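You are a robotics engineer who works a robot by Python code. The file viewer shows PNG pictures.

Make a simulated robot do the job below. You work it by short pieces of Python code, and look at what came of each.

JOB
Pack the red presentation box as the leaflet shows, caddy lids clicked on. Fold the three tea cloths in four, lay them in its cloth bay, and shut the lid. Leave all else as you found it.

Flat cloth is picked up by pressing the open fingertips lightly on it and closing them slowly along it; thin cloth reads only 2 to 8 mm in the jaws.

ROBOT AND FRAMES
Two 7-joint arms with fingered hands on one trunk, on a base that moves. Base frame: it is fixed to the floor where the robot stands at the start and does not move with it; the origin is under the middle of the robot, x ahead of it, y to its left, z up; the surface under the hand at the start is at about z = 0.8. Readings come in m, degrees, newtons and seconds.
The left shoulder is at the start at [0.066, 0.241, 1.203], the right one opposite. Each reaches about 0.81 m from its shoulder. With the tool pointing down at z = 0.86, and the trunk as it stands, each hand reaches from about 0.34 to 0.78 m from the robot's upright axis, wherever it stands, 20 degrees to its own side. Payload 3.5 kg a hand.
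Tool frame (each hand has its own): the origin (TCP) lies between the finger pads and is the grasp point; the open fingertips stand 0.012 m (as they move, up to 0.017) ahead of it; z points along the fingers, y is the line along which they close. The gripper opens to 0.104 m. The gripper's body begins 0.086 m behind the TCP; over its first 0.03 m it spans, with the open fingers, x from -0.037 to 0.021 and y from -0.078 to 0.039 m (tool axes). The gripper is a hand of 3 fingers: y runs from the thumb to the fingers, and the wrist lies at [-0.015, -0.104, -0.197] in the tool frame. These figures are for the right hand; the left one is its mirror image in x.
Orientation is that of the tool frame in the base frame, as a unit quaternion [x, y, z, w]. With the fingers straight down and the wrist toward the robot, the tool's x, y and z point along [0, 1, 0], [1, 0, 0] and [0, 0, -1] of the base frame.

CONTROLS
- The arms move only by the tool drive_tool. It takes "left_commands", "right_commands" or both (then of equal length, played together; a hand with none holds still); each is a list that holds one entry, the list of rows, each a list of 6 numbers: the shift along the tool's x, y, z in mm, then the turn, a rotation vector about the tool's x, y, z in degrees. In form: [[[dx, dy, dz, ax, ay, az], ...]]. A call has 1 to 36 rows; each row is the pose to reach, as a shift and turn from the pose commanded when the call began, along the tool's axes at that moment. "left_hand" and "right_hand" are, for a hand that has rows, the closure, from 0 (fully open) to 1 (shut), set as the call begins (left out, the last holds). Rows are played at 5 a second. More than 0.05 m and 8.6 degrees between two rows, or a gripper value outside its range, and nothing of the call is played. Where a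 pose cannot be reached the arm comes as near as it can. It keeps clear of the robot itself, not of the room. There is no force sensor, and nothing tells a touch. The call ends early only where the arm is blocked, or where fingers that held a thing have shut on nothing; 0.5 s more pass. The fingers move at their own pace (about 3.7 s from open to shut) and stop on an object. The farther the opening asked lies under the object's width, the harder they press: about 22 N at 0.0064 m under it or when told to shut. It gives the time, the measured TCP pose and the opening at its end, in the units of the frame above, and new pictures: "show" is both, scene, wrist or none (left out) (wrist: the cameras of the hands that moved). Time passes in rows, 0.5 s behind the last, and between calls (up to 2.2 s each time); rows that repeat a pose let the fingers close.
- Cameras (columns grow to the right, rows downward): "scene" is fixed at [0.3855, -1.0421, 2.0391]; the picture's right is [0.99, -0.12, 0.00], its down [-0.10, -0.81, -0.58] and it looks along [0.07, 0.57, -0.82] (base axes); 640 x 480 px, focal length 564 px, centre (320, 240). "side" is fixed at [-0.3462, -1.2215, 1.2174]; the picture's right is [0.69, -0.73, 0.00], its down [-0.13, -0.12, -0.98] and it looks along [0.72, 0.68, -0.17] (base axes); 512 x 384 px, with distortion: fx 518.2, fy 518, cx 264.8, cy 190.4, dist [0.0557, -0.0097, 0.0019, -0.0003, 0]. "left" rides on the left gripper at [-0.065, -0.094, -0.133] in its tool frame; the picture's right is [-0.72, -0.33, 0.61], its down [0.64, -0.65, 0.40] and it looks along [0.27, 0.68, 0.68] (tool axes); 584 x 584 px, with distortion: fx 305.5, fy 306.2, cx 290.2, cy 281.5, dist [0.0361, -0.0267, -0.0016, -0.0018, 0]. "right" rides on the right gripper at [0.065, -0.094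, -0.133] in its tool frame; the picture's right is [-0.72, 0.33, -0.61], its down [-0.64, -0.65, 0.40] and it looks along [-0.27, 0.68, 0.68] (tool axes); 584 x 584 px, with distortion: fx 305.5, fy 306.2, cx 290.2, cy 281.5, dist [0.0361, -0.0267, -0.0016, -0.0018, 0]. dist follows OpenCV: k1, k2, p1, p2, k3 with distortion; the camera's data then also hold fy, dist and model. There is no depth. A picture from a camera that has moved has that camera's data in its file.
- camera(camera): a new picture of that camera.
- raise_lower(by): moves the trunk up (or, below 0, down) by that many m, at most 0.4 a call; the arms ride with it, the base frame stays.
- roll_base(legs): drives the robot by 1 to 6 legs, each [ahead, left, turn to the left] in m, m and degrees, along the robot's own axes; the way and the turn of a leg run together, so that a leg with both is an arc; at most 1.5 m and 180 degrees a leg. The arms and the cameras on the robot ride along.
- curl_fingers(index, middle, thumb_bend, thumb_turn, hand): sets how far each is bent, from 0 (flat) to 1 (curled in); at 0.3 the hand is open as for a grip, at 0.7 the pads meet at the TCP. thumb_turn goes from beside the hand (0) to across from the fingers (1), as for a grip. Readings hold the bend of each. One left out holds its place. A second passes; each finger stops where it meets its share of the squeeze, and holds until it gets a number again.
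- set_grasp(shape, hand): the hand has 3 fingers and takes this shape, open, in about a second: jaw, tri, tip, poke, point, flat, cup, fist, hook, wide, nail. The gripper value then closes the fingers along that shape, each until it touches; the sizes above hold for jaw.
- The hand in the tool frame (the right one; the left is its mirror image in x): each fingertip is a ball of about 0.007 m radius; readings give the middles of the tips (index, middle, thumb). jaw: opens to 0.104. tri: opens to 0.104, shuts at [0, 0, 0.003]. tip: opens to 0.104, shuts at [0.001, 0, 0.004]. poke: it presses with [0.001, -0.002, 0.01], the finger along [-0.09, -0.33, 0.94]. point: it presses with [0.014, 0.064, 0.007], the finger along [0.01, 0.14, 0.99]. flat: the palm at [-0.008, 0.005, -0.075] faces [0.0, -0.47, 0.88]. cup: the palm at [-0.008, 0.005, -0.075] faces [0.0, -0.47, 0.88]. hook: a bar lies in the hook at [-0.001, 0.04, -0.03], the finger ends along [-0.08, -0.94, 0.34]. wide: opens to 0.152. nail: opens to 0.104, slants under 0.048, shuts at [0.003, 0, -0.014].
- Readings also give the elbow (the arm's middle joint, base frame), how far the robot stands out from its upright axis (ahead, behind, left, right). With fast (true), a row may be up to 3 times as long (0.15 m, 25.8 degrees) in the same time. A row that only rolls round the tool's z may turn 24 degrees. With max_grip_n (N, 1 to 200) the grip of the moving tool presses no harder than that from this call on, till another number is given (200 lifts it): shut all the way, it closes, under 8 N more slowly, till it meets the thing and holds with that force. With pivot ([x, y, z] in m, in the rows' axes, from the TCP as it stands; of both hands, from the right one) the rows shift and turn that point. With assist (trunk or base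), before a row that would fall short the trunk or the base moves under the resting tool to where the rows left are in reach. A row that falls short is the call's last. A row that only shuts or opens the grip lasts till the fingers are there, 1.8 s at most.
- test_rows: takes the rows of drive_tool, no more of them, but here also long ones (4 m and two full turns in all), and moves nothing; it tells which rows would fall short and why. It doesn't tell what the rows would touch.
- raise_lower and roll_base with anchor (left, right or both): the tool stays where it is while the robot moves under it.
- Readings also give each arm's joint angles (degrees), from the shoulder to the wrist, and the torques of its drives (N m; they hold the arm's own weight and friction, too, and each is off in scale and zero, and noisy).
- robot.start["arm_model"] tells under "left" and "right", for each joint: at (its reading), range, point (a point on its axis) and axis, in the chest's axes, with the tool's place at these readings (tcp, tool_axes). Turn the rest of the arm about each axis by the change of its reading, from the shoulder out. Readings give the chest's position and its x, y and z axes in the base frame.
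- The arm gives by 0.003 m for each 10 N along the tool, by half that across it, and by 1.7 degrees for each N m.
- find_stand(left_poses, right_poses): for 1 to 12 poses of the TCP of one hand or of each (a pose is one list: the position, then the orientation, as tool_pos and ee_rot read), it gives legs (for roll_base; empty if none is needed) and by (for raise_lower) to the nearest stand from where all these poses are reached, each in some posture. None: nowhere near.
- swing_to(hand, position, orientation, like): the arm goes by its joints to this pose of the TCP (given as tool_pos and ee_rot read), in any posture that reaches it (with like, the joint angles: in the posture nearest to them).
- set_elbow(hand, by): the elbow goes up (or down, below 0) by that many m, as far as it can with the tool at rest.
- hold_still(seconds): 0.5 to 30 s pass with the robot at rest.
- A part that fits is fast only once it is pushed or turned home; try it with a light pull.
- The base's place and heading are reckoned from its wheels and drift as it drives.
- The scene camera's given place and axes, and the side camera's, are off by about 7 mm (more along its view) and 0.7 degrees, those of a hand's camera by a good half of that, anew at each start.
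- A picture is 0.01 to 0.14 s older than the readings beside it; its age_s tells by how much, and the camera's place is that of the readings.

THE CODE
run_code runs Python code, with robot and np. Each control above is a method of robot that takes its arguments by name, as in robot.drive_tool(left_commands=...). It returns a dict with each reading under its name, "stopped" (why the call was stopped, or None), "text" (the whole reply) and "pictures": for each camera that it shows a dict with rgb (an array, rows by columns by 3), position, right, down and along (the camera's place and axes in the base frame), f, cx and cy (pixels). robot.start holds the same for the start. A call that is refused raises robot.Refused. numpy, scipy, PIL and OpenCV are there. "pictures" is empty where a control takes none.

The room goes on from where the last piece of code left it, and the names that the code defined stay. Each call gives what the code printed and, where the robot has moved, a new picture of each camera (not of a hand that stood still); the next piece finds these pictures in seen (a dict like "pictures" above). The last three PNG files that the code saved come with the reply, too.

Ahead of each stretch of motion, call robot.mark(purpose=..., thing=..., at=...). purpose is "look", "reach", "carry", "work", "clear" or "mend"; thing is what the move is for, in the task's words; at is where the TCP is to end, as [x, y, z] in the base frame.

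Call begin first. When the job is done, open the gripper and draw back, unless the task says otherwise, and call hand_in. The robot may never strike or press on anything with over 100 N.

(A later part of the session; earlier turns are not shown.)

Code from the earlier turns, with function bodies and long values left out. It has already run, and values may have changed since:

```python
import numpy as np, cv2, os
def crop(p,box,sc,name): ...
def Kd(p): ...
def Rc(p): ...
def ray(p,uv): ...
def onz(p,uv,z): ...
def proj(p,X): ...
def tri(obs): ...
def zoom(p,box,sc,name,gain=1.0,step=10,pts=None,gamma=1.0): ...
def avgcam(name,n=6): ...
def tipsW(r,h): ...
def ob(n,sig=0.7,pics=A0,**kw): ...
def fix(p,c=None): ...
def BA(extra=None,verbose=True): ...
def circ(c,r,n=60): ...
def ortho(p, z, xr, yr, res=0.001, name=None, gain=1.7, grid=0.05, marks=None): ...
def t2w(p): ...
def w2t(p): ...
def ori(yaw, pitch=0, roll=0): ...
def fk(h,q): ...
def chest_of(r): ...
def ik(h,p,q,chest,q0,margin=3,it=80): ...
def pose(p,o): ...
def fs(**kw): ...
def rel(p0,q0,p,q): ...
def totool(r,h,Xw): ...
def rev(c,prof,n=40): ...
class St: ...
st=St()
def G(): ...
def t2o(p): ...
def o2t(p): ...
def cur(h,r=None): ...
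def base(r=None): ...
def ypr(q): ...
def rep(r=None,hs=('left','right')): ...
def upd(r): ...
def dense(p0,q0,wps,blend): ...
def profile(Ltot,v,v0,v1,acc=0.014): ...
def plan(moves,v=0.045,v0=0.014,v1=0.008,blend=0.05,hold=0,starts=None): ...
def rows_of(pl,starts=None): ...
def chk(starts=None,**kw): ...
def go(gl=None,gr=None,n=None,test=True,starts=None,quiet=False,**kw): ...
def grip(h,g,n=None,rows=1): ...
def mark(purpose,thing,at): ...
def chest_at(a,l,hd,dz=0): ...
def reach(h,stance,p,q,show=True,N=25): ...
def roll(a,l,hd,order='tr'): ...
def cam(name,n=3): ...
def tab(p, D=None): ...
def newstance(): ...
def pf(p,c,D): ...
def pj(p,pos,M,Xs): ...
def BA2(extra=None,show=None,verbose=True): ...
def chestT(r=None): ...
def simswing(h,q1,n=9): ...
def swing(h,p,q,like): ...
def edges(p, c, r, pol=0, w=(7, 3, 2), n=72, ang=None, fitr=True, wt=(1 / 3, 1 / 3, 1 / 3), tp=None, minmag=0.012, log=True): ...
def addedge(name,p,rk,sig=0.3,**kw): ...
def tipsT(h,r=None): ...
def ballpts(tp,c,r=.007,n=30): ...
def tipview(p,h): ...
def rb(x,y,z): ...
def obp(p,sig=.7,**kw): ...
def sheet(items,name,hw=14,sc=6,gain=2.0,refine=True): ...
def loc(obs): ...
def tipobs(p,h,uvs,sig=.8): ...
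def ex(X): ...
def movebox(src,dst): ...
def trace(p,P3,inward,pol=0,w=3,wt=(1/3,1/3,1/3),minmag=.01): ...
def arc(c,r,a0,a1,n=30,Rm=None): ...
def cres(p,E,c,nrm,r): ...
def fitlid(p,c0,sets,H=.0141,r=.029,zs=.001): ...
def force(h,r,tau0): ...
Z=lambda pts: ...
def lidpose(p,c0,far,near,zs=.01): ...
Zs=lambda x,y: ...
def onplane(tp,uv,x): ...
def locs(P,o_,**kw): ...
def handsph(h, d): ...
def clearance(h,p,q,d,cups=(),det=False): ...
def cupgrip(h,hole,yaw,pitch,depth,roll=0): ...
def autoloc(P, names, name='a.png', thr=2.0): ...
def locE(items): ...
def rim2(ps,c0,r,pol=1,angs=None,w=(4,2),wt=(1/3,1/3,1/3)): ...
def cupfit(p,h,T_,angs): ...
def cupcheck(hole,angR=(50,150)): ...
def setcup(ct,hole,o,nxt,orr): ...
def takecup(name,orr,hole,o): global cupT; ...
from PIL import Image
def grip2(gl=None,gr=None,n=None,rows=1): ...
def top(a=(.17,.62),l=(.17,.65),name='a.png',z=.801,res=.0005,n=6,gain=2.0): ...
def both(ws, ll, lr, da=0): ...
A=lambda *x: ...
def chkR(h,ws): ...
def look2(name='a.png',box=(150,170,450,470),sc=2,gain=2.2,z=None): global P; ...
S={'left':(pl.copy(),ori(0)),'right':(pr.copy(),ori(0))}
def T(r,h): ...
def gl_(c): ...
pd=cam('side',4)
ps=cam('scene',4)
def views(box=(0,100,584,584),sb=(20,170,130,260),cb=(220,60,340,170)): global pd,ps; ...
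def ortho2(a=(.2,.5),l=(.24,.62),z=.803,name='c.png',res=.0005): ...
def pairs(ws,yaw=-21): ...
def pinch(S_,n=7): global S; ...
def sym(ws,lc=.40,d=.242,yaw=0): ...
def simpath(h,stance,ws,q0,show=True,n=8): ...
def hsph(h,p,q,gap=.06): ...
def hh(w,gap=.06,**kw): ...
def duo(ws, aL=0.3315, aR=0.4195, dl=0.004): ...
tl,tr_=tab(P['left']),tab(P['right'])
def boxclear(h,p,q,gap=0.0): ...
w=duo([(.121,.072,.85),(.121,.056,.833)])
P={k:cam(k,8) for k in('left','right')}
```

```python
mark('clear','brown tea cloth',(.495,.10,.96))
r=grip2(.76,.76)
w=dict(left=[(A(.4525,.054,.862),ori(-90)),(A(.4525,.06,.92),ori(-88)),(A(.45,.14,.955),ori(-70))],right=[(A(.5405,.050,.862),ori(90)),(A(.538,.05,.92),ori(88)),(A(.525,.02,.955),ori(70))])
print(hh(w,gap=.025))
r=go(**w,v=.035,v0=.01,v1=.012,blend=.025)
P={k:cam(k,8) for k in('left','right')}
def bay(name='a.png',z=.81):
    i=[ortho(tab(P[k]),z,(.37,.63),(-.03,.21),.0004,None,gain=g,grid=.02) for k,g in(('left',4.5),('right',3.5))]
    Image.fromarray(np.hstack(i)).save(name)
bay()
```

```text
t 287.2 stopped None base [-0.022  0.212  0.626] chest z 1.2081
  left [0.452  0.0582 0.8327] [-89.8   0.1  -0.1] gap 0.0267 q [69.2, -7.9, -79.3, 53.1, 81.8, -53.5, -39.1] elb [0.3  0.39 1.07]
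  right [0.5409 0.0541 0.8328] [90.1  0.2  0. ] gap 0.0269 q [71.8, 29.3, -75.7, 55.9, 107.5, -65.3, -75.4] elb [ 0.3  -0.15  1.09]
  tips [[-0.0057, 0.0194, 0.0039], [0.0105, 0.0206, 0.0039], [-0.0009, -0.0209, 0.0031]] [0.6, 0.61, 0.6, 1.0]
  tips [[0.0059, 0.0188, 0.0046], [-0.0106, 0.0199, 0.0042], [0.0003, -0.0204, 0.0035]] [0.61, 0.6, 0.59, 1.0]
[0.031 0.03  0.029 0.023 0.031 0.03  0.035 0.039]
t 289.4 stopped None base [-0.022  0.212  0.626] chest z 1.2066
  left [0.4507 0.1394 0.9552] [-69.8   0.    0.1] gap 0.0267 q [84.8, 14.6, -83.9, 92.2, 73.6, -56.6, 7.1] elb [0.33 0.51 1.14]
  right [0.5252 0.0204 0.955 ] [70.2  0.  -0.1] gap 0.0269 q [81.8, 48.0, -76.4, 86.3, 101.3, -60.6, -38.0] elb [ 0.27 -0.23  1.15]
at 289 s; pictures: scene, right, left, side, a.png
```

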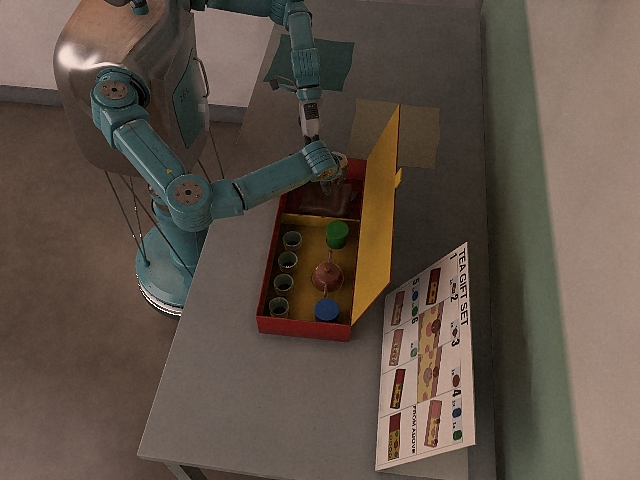

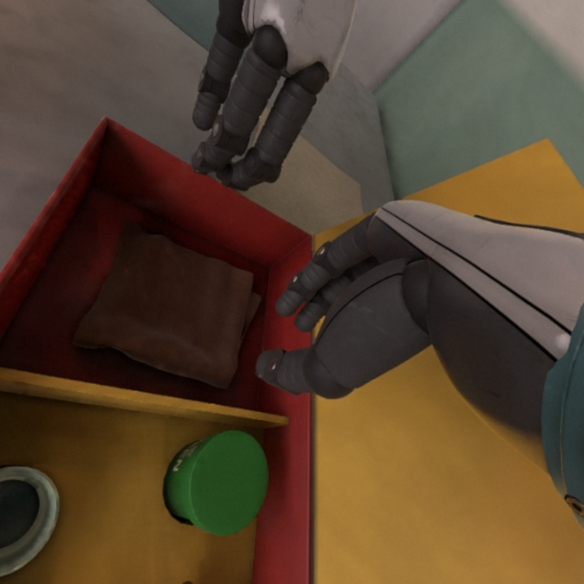

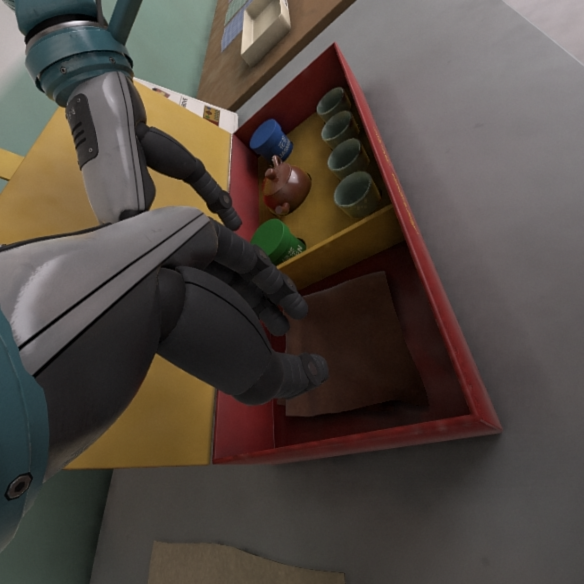

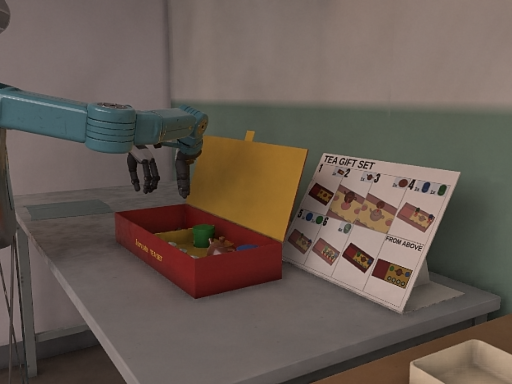

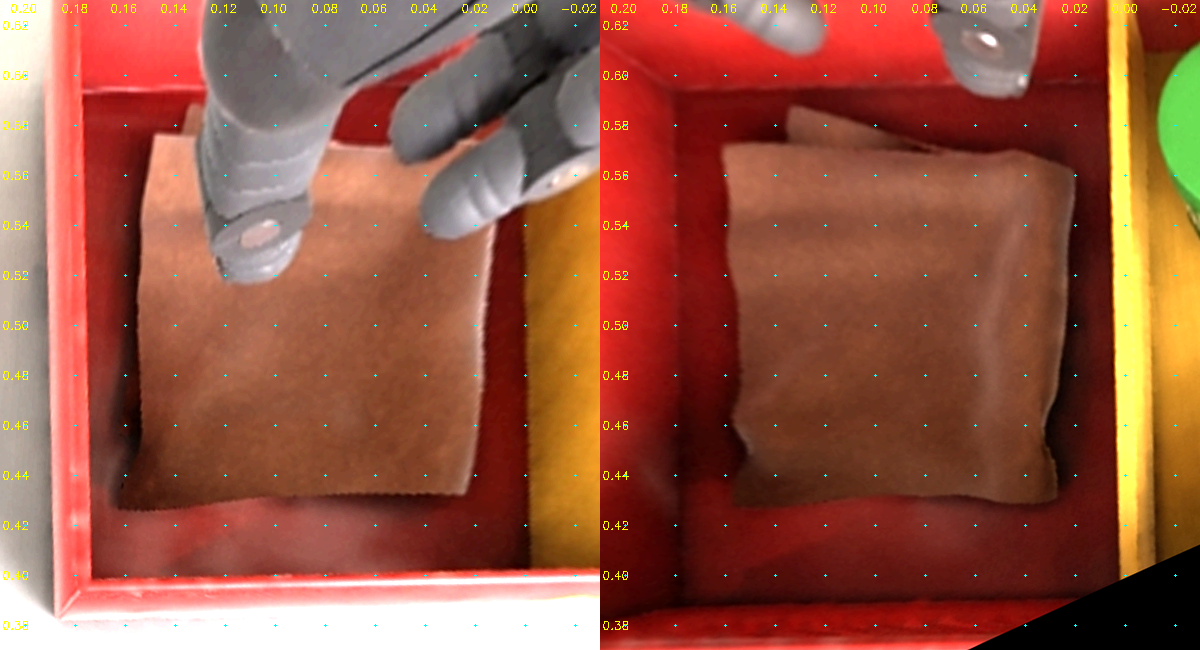

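```python
stn=(-.022,.40,0.6)
for h,l,y,q0 in(('left',.511,-1,st.r['left_joint angles']),('right',.281,1,st.r['right_joint angles'])):
    p0=cur(h)[0]+[0,.188,0]
    simpath(h,stn,[(p0,cur(h)[1]),(A(.56,l,.93),ori(20*y)),(A(.67,l,.86),ori(0)),(A(.67,l,.811),ori(0)),(A(.645,l,.935),ori(0)),(A(.48,l,.865),ori(0)),(A(.39,l,.826),ori(0)),(A(.39,l,.88),ori(20*y)),(A(.385 if h=='left' else .475,.396,.85),ori(90*y))],q0)
mark('reach','beige tea cloth',(.67,.396,.812))
roll(-.022,.40,0.6); newstance()
P={k:cam(k,3) for k in('left','right')}
Image.fromarray(np.hstack([np.clip(P[k]['rgb']*1.8,0,255) for k in P]).astype(np.uint8)).save('b.png')
o_=sheet([(P[c],n) for c,ns in dict(left=['be0','be3','BL','BLb','FL','FR','LL'],right=['be0','be1','be2','be3','te1','te2','BL']).items() for n in ns],'a.png')
```

```text
l [0.451 0.327 0.955] [-70.   0.   0.] err 0.0 [ 85.  15. -84.  92.  74. -57.   7.] elb [0.33 0.69 1.14]
  l [0.56  0.511 0.93 ] [-20.   0.   0.] err 0.0 [ 82.  33. -83.  93.  52. -62.  45.] elb [0.3  0.78 1.14]
  l [0.67  0.511 0.86 ] [0. 0. 0.] err 0.0001 [ 79.   9. -83.  46.  47. -52.  47.] elb [0.33 0.67 1.11]
  l [0.67  0.511 0.811] [0. 0. 0.] err 0.0002 [ 75.   4. -83.  34.  47. -44.  44.] elb [0.32 0.64 1.09]
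  l [0.645 0.511 0.935] [0. 0. 0.] err 0.0 [ 85.  18. -81.  66.  48. -65.  54.] elb [0.33 0.71 1.14]
  l [0.48  0.511 0.865] [0. 0. 0.] err 0.0 [ 73.  34. -88. 110.  30. -78.  81.] elb [0.28 0.79 1.09]
  l [0.39  0.511 0.826] [0. 0. 0.] err 0.0 [ 65.  37. -94. 124.  18. -86.  92.] elb [0.26 0.8  1.06]
  l [0.39  0.511 0.88 ] [-20.   0.   0.] err 0.0002 [ 74.  45. -93. 130.  29. -73.  73.] elb [0.25 0.84 1.11]
  l [0.385 0.396 0.85 ] [-90.   0.   0.] err 0.0001 [  89.   25. -109.  100.   91.  -33.  -20.] elb [0.32 0.75 1.15]
  r [0.525 0.208 0.955] [70.  0. -0.] err 0.0 [ 82.  48. -76.  86. 101. -61. -38.] elb [ 0.27 -0.04  1.15]
  r [0.56  0.281 0.93 ] [20.  0.  0.] err 0.0 [ 84.  36. -85.  95.  53. -60.  47.] elb [0.3  0.01 1.14]
  r [0.67  0.281 0.86 ] [0. 0. 0.] err 0.0 [ 80.  13. -85.  50.  49. -52.  50.] elb [0.33 0.12 1.11]
  r [0.67  0.281 0.811] [0. 0. 0.] err 0.0001 [ 75.   9. -86.  40.  48. -45.  48.] elb [0.33 0.14 1.09]
  r [0.645 0.281 0.935] [0. 0. 0.] err 0.0 [ 86.  22. -84.  69.  50. -64.  55.] elb [0.33 0.08 1.15]
  r [0.48  0.281 0.865] [0. 0. 0.] err 0.0 [ 75.  37. -90. 112.  31. -77.  83.] elb [0.29 0.   1.1 ]
  r [0.39  0.281 0.826] [0. 0. 0.] err 0.0 [ 66.  40. -96. 125.  18. -85.  94.] elb [ 0.26 -0.01  1.07]
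  r [0.39  0.281 0.88 ] [20.  0.  0.] err 0.0002 [ 76.  48. -96. 132.  29. -71.  75.] elb [ 0.26 -0.04  1.12]
  r [0.475 0.396 0.85 ] [90.  0.  0.] err 0.0002 [  84.   21. -100.   77.  108.  -43.  -46.] elb [0.33 0.08 1.13]
[[0.0025, 0.1884, 0.0]]
t 291.2 stopped None base [-0.022  0.4    0.926] chest z 1.2066
  left [0.4501 0.3277 0.9555] [-69.7   0.    0.1] gap 0.0267 q [84.9, 14.6, -83.9, 92.2, 73.7, -56.6, 7.1] elb [0.33 0.69 1.14]
  right [0.5252 0.2085 0.9551] [70.3  0.  -0.1] gap 0.0269 q [81.8, 48.1, -76.4, 86.3, 101.4, -60.6, -38.1] elb [ 0.27 -0.04  1.15]
at 291 s; pictures: scene, right, left, side, b.png, a.png
```

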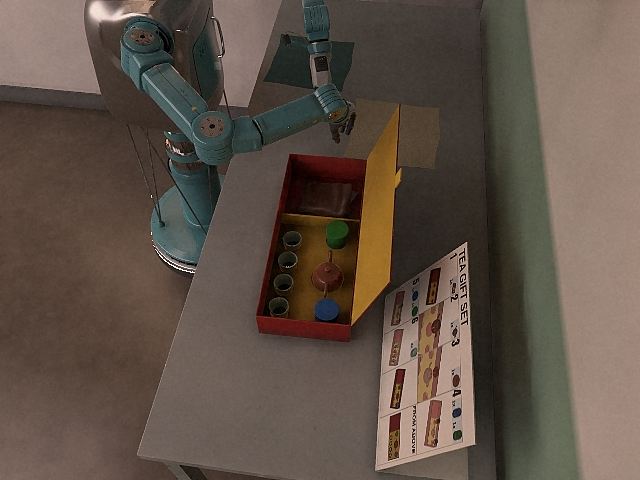

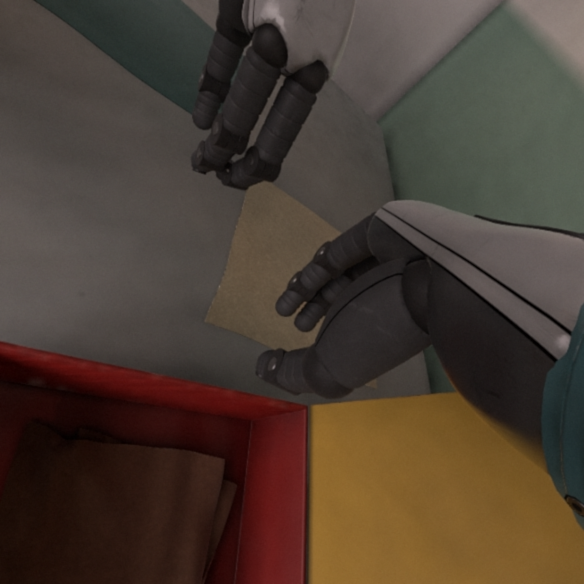

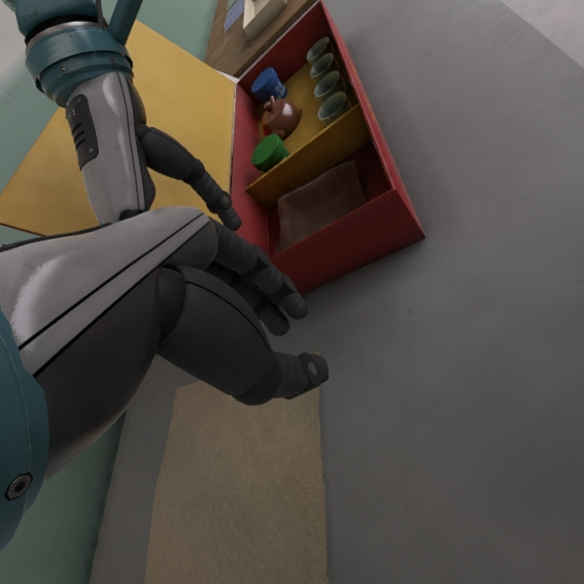

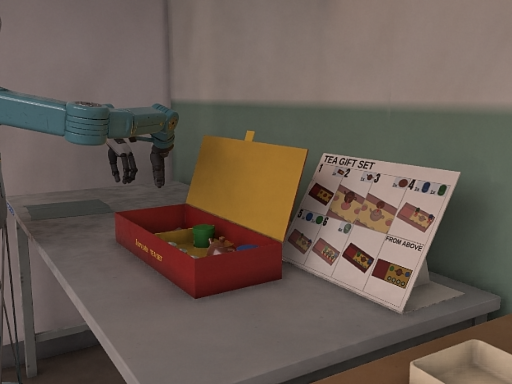

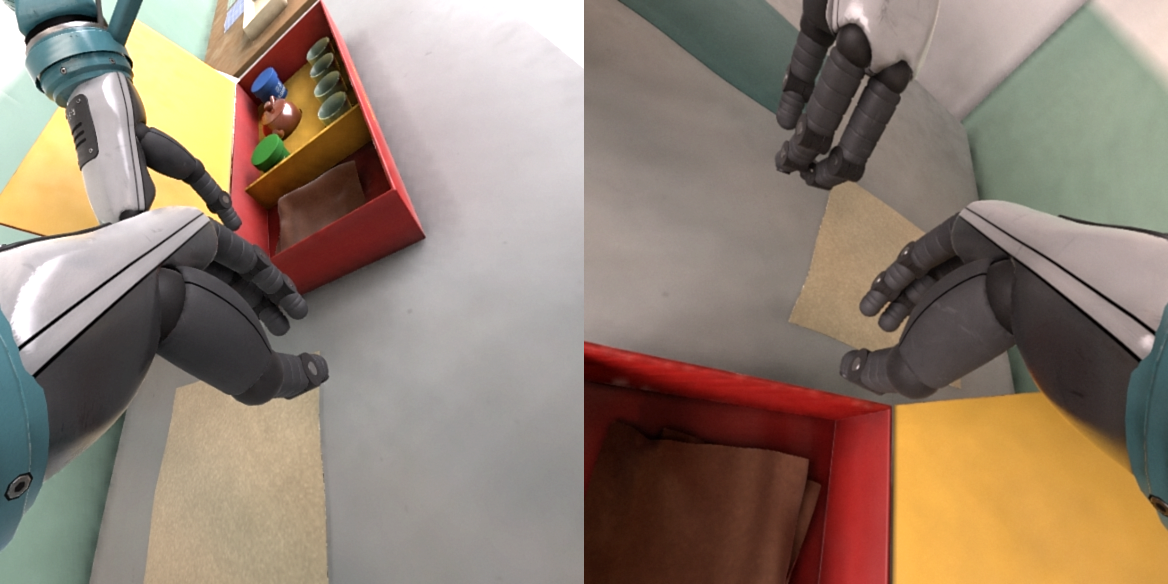

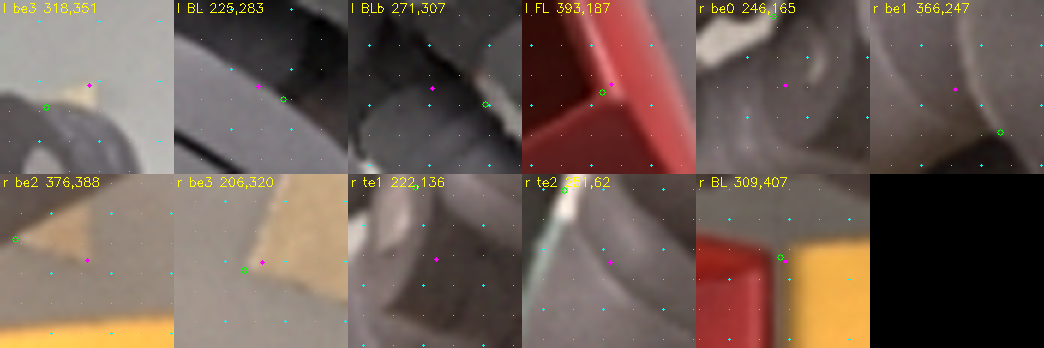

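```python
def lidclear(h,p,q,gap=.035):
    X,rr=hsph(h,p,q,gap); o=A(.603,.19,.886); e1=A(.311,0,.950); e2=A(.02,-1,0); d=X-o
    s=np.clip(d@e1,0,.222); t=np.clip(d@e2,0,.52); return (np.linalg.norm(d-s[:,None]*e1-t[:,None]*e2,axis=1)-rr).min()
w=dict(left=[(A(.55,.48,.94),ori(-25)),(A(.672,.511,.87),ori(0)),(A(.6745,.511,.828),ori(0))],right=[(A(.56,.29,.935),ori(22)),(A(.664,.284,.87),ori(0)),(A(.666,.282,.828),ori(0))])
pp=plan(w,v=.042,blend=.04); print(hh(w,v=.042,blend=.04)); print([round(lidclear('right',p,q),3) for p,q in zip(*pp['right'])])
r=go(**w,v=.042,blend=.04,v1=.01,gl=.66,gr=.66,n=7)
P={k:cam(k,3) for k in('left','right')}
o_=sheet([(P[c],n) for c,ns in dict(left=['be0','be1','be2','be3'],right=['be0','be1','be2','be3']).items() for n in ns],'b.png')
look2(box=(100,100,584,584),sc=1.3,z=.801); ortho2(a=(.5,.85),l=(.22,.57),z=.801)
```

```text
[0.035 0.036 0.045 0.056 0.068 0.084 0.102 0.094 0.076 0.061 0.048 0.046
 0.047 0.047]
[np.float64(0.077), np.float64(0.075), np.float64(0.075), np.float64(0.077), np.float64(0.08), np.float64(0.083), np.float64(0.086), np.float64(0.083), np.float64(0.07), np.float64(0.061), np.float64(0.056), np.float64(0.053), np.float64(0.051), np.float64(0.05)]
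t 294.5 stopped None base [-0.022  0.4    0.926] chest z 1.2068
  left [0.6746 0.5109 0.8284] [-0.3  0.2 -0.1] gap 0.0363 q [75.8, 4.3, -80.6, 35.0, 46.8, -46.2, 42.2] elb [0.32 0.64 1.1 ]
  right [0.6658 0.2821 0.8277] [ 0.1 -0.   0.2] gap 0.0359 q [76.3, 12.1, -85.4, 46.9, 46.3, -48.6, 50.3] elb [0.33 0.13 1.1 ]
at 295 s; pictures: scene, right, left, side, b.png, a.png, c.png
```

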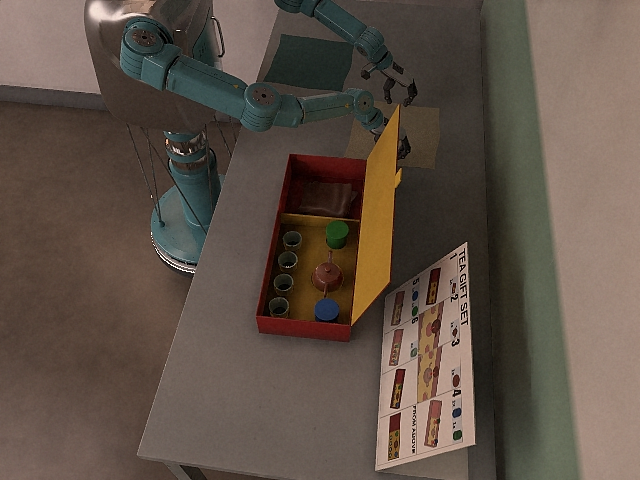

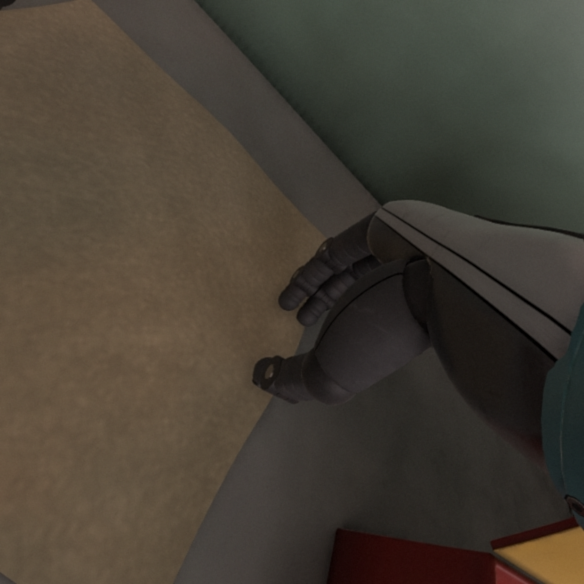

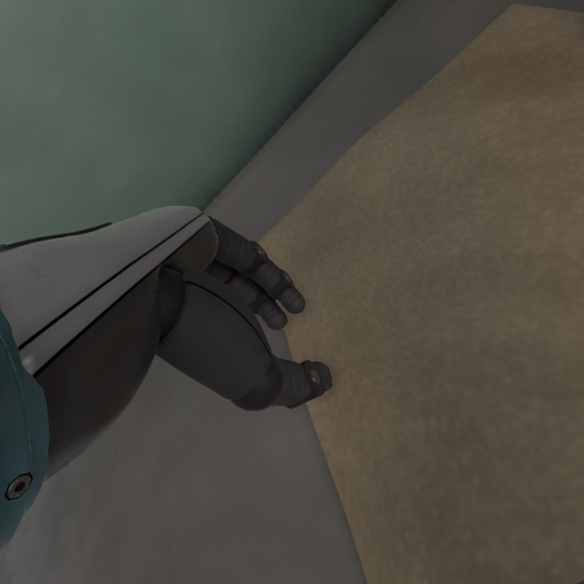

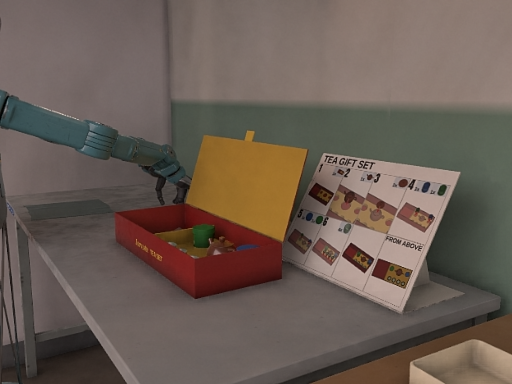

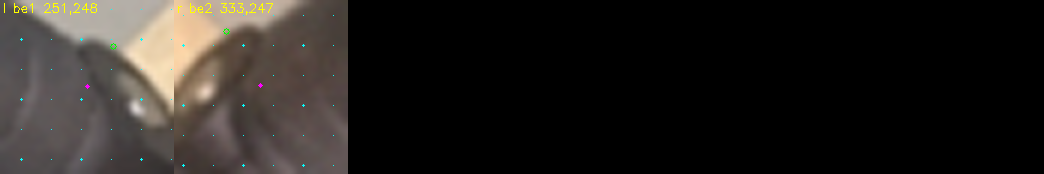

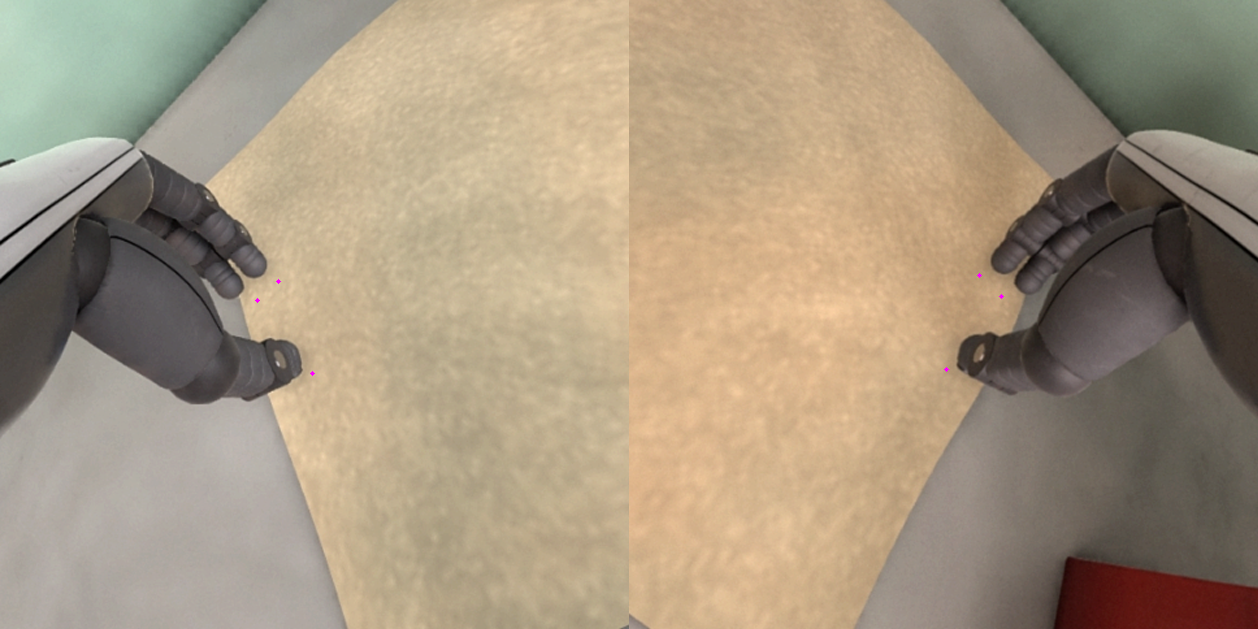

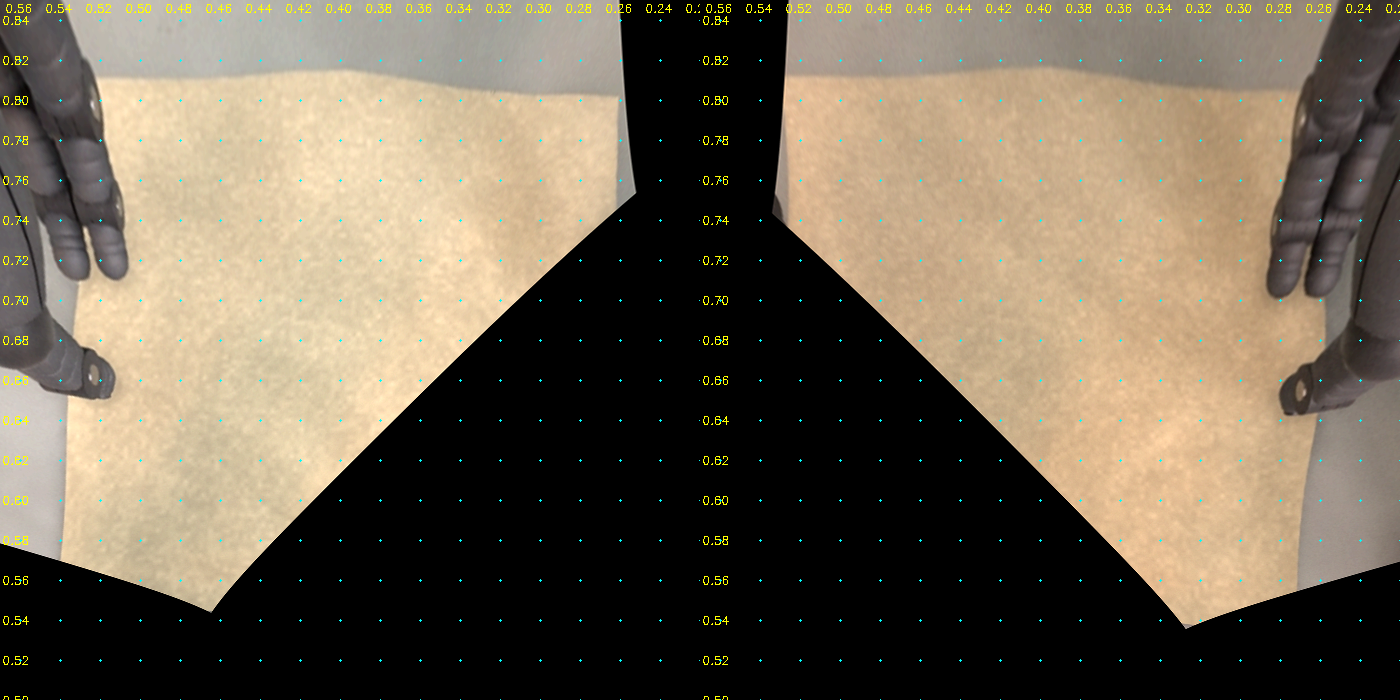

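```python
mark('work','beige tea cloth',(.39,.396,.826))
r=pinch(dict(left=(A(.6755,.510,.8105),ori(0)),right=(A(.6685,.282,.8105),ori(0))))
look2('c.png')
w=dict(left=[(A(.674,.5095,.865),ori(0)),(A(.655,.509,.915),ori(0)),(A(.63,.509,.934),ori(0))],right=[(A(.669,.2825,.865),ori(0)),(A(.654,.283,.915),ori(0)),(A(.63,.283,.934),ori(0))])
r=go(**w,starts=S,v=.026,v0=.007,v1=.012,blend=.03)
views(box=(0,100,584,584),sb=(110,130,230,250),cb=(310,60,440,180))
```

```text
t 295.6 stopped None base [-0.022  0.4    0.926] chest z 1.2069
  left [0.6756 0.5101 0.812 ] [ 0.1 -0.2  0.1] gap 0.0367 q [74.9, -0.5, -79.6, 25.1, 48.2, -42.5, 37.9] elb [0.32 0.61 1.09]
  right [0.6684 0.2821 0.8126] [0.2 0.2 0. ] gap 0.0363 q [75.0, 9.7, -85.1, 41.5, 46.5, -45.7, 48.3] elb [0.33 0.14 1.09]
left [0.8083, 0.8092, 0.8095] [-0.8  1.4  3.8]
right [0.8078, 0.8087, 0.8098] [1.9 0.1 1.7]
t 298.4 stopped None base [-0.023  0.4    0.926] chest z 1.2068
  left [0.6755 0.5092 0.8129] [-0.  -0.2  0.1] gap 0.0 q [75.0, -0.6, -79.6, 25.1, 48.3, -42.6, 37.9] elb [0.32 0.61 1.1 ]
  right [0.6683 0.2829 0.8137] [0.2 0.1 0.1] gap 0.0 q [75.0, 9.6, -85.0, 41.5, 46.7, -45.8, 48.1] elb [0.33 0.14 1.09]
  tips [[-0.0068, 0.0021, 0.0035], [0.0112, 0.0024, 0.004], [0.0013, -0.0048, 0.003]] [0.7, 0.71, 0.7, 1.0]
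  tips [[0.0076, 0.0025, 0.0041], [-0.0125, 0.0049, 0.0053], [-0.0001, -0.0092, 0.0041]] [0.7, 0.7, 0.7, 1.0]
t 300.7 stopped None base [-0.022  0.4    0.926] chest z 1.2073
  left [0.6304 0.5081 0.9339] [ 0.1 -0.3  0.2] gap 0.0 q [83.7, 19.1, -81.4, 70.7, 46.7, -67.3, 56.2] elb [0.33 0.72 1.14]
  right [0.6301 0.2829 0.9347] [-0.2  0.  -0.2] gap 0.0 q [84.5, 23.6, -83.0, 74.6, 47.4, -66.9, 58.2] elb [0.33 0.07 1.14]
at 301 s; pictures: scene, right, left, side, c.png, a.png, b.png
```

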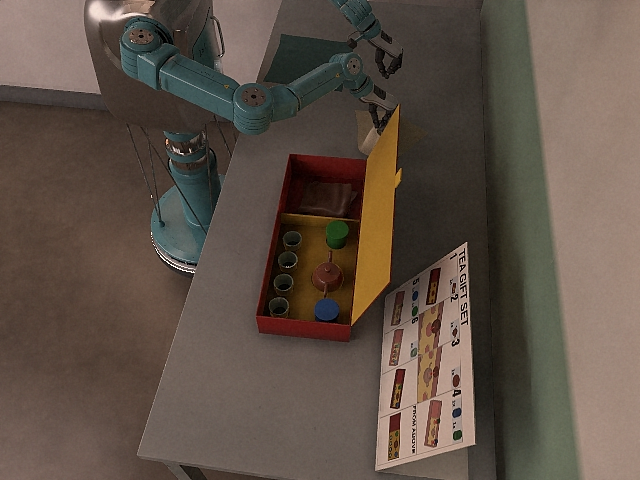

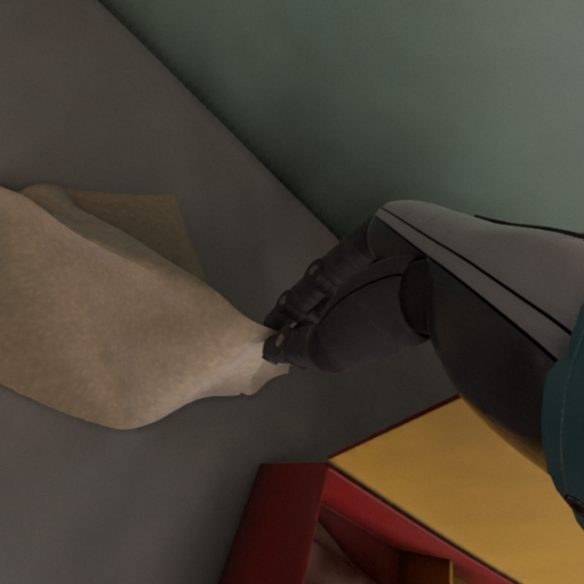

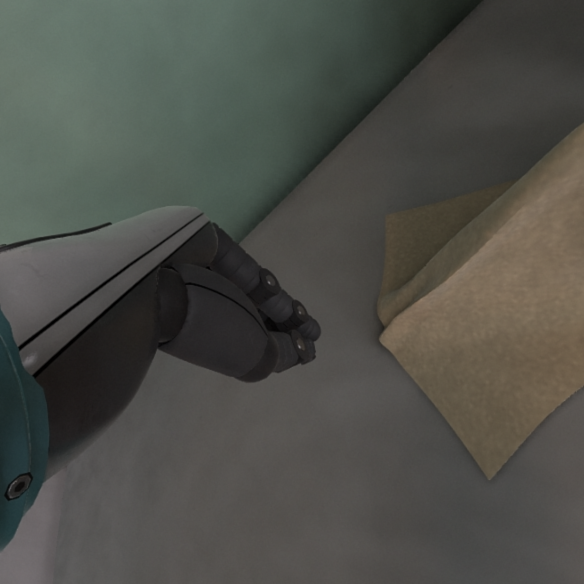

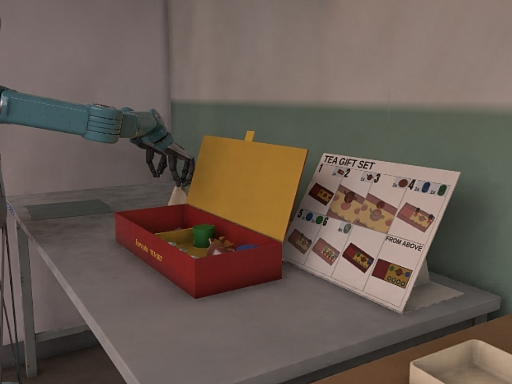

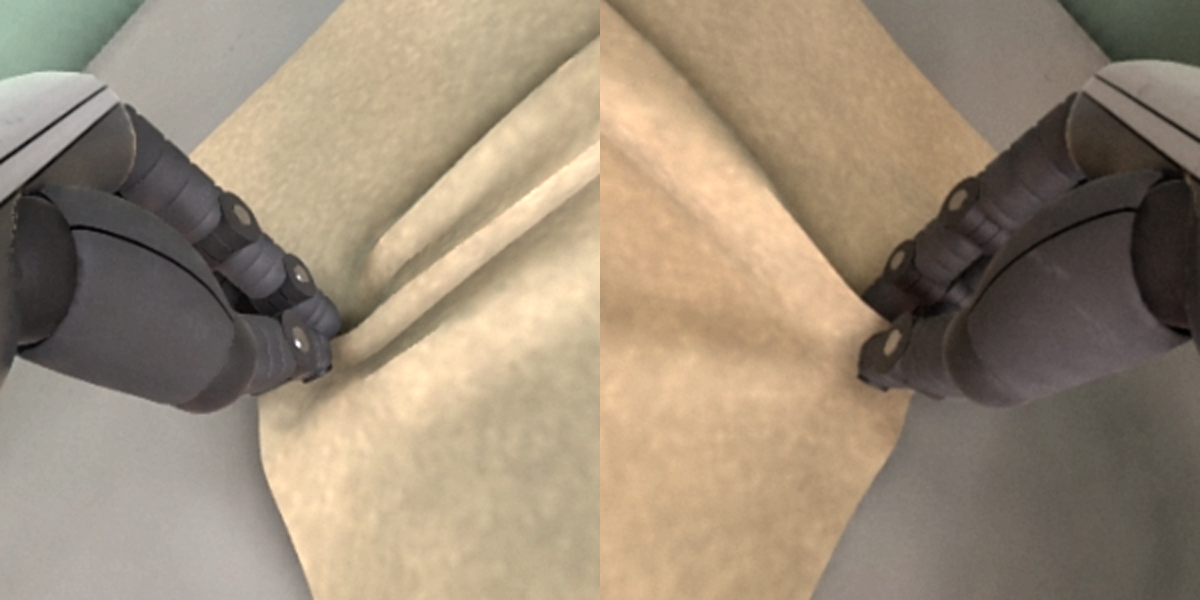

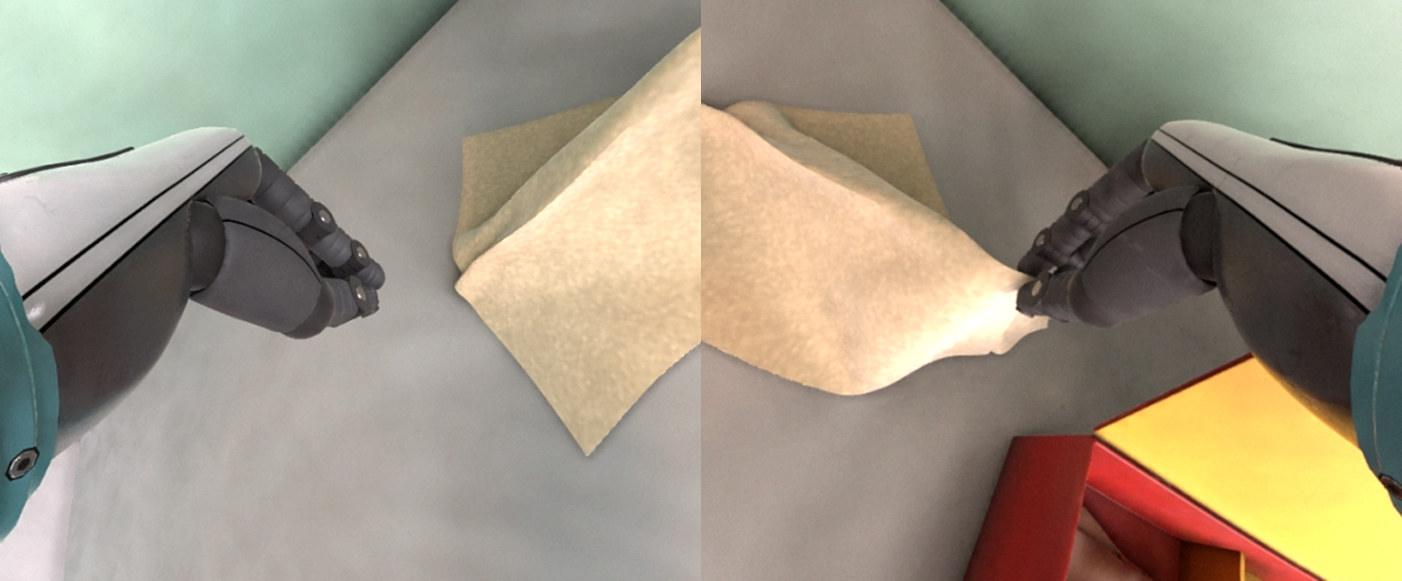

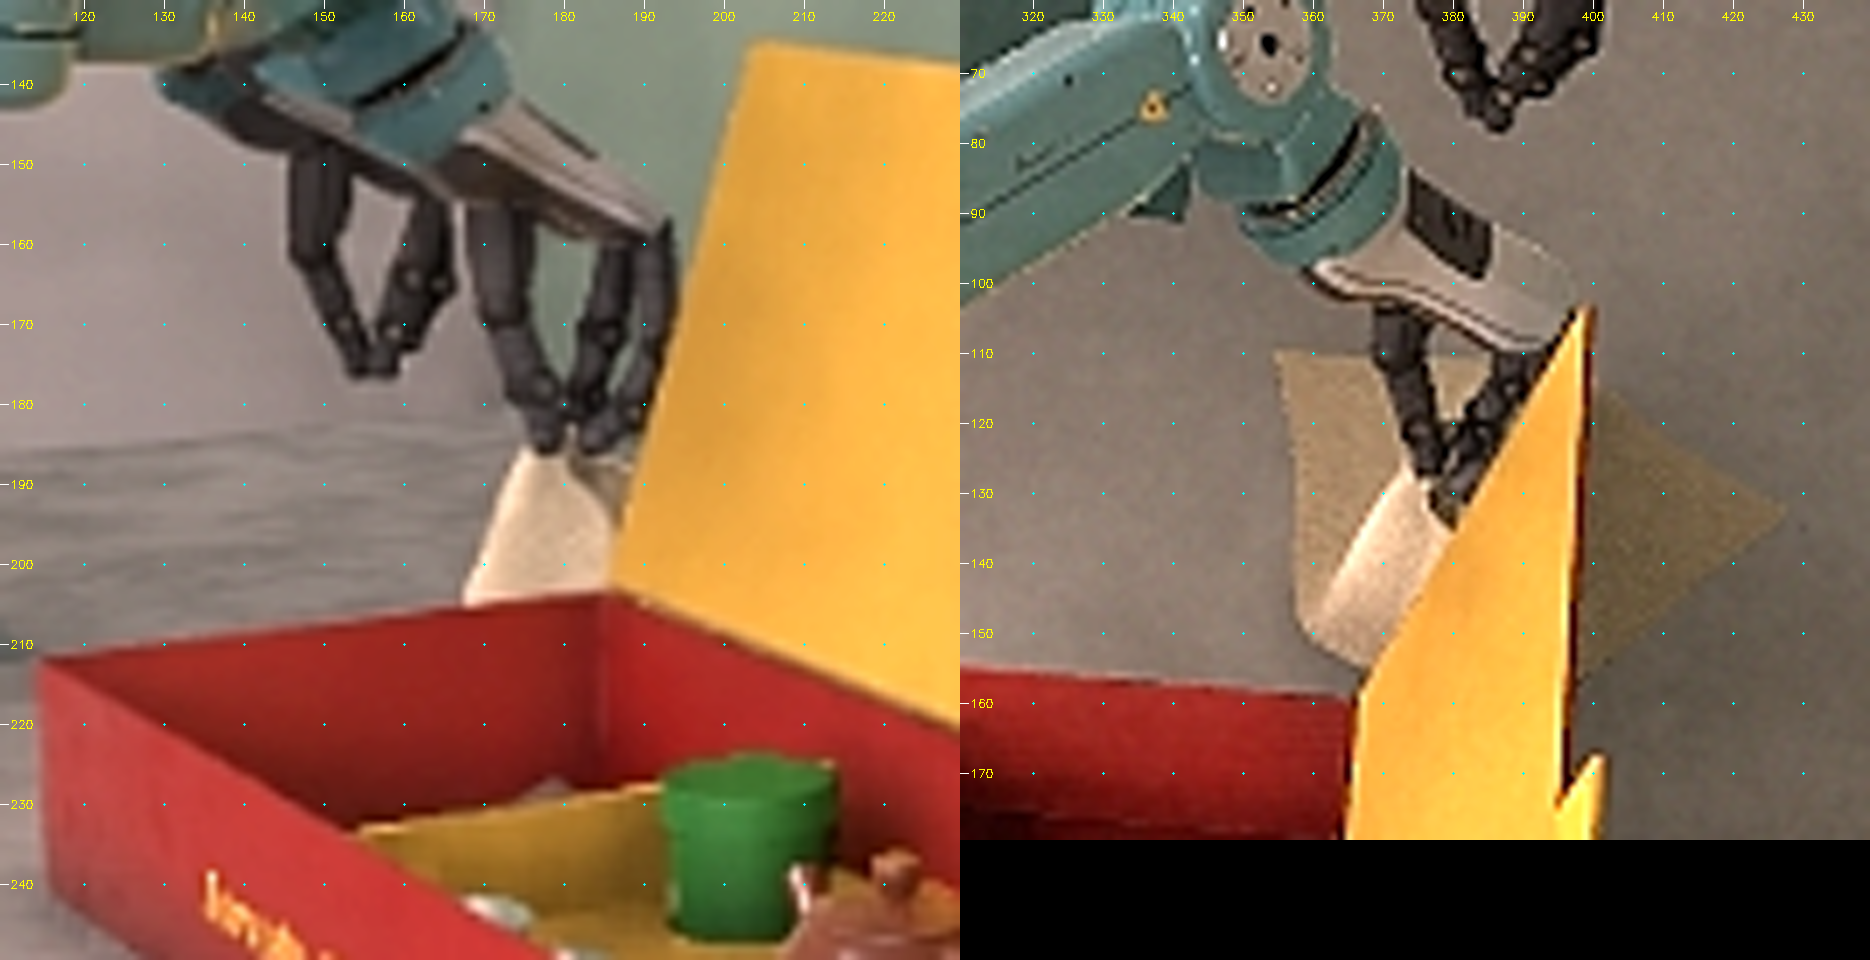

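```python
P={k:cam(k,6) for k in('left','right')}
tl,tr_=tab(P['left']),tab(P['right'])
print(onz(tl,(492,480),.801),onz(tl,(386,213),.801),onz(tab(ps),(354,109.5),.801),onz(tab(ps),(428,133),.801),onz(tr_,(174,195),.801))
zoom(P['left'],(350,170,584,500),3,'a.png',gain=2.4,step=20)
ortho2(a=(.5,.82),l=(.25,.55),z=.801,res=.0004)
```

```text
[0.54022788 0.48347004 0.801     ] [0.78187575 0.40889246 0.801     ] [0.53957445 0.48402752 0.801     ] [0.77941468 0.40900582 0.801     ] [0.78133699 0.4089849  0.801     ]
at 301 s; pictures: a.png, c.png
```

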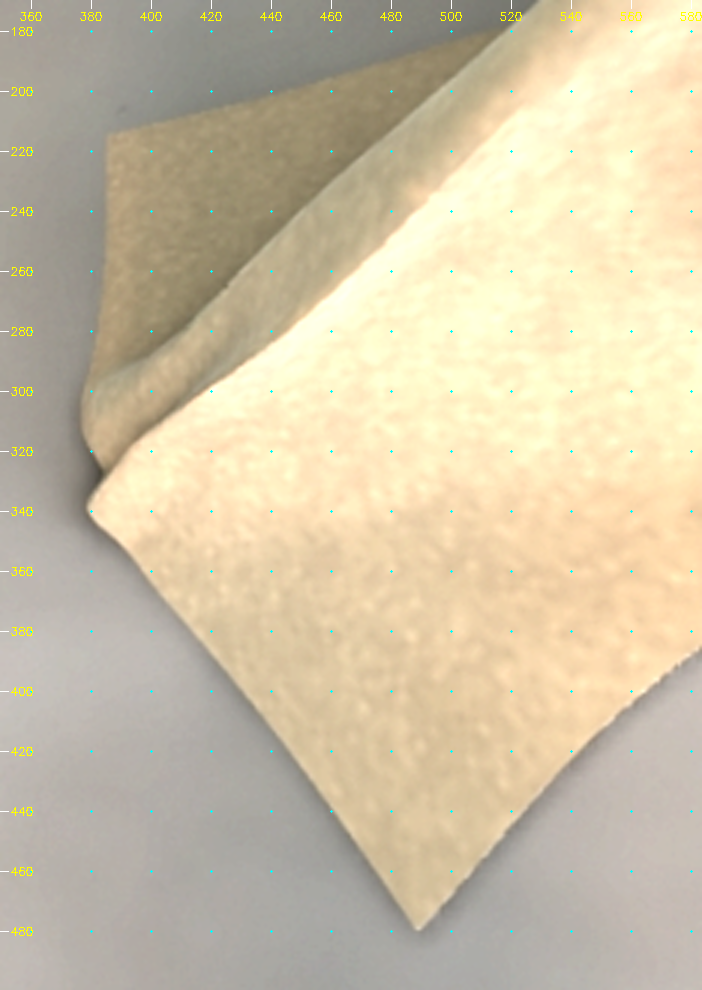

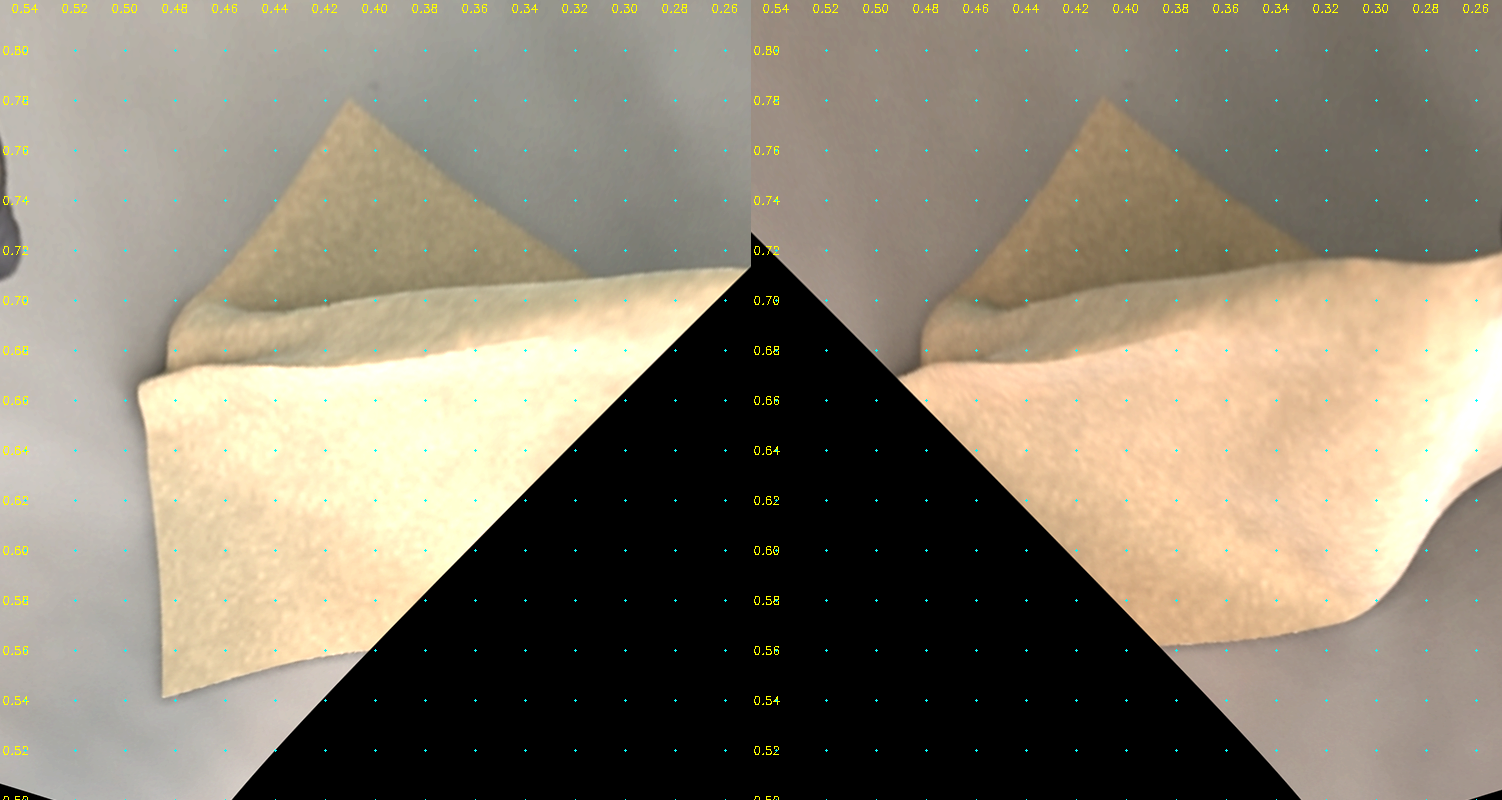

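```python
pl=A(.663,.456,.8098)
mark('mend','beige tea cloth',pl)
r=go(left=[(A(.655,.468,.875),ori(-15)),(pl+[0,0,.026],ori(-20,1))],gl=.36,v=.022,v1=.008,hold=4)
look2(box=(150,150,520,520),sc=1.8,z=.801)
```

```text
t 303.3 stopped None base [-0.022  0.4    0.926] chest z 1.2074
  left [0.6632 0.4566 0.8356] [-19.8   1.    0.2] gap 0.0678 q [75.8, 2.1, -79.4, 35.0, 57.9, -41.2, 18.6] elb [0.32 0.63 1.1 ]
at 303 s; pictures: scene, left, side, a.png
```

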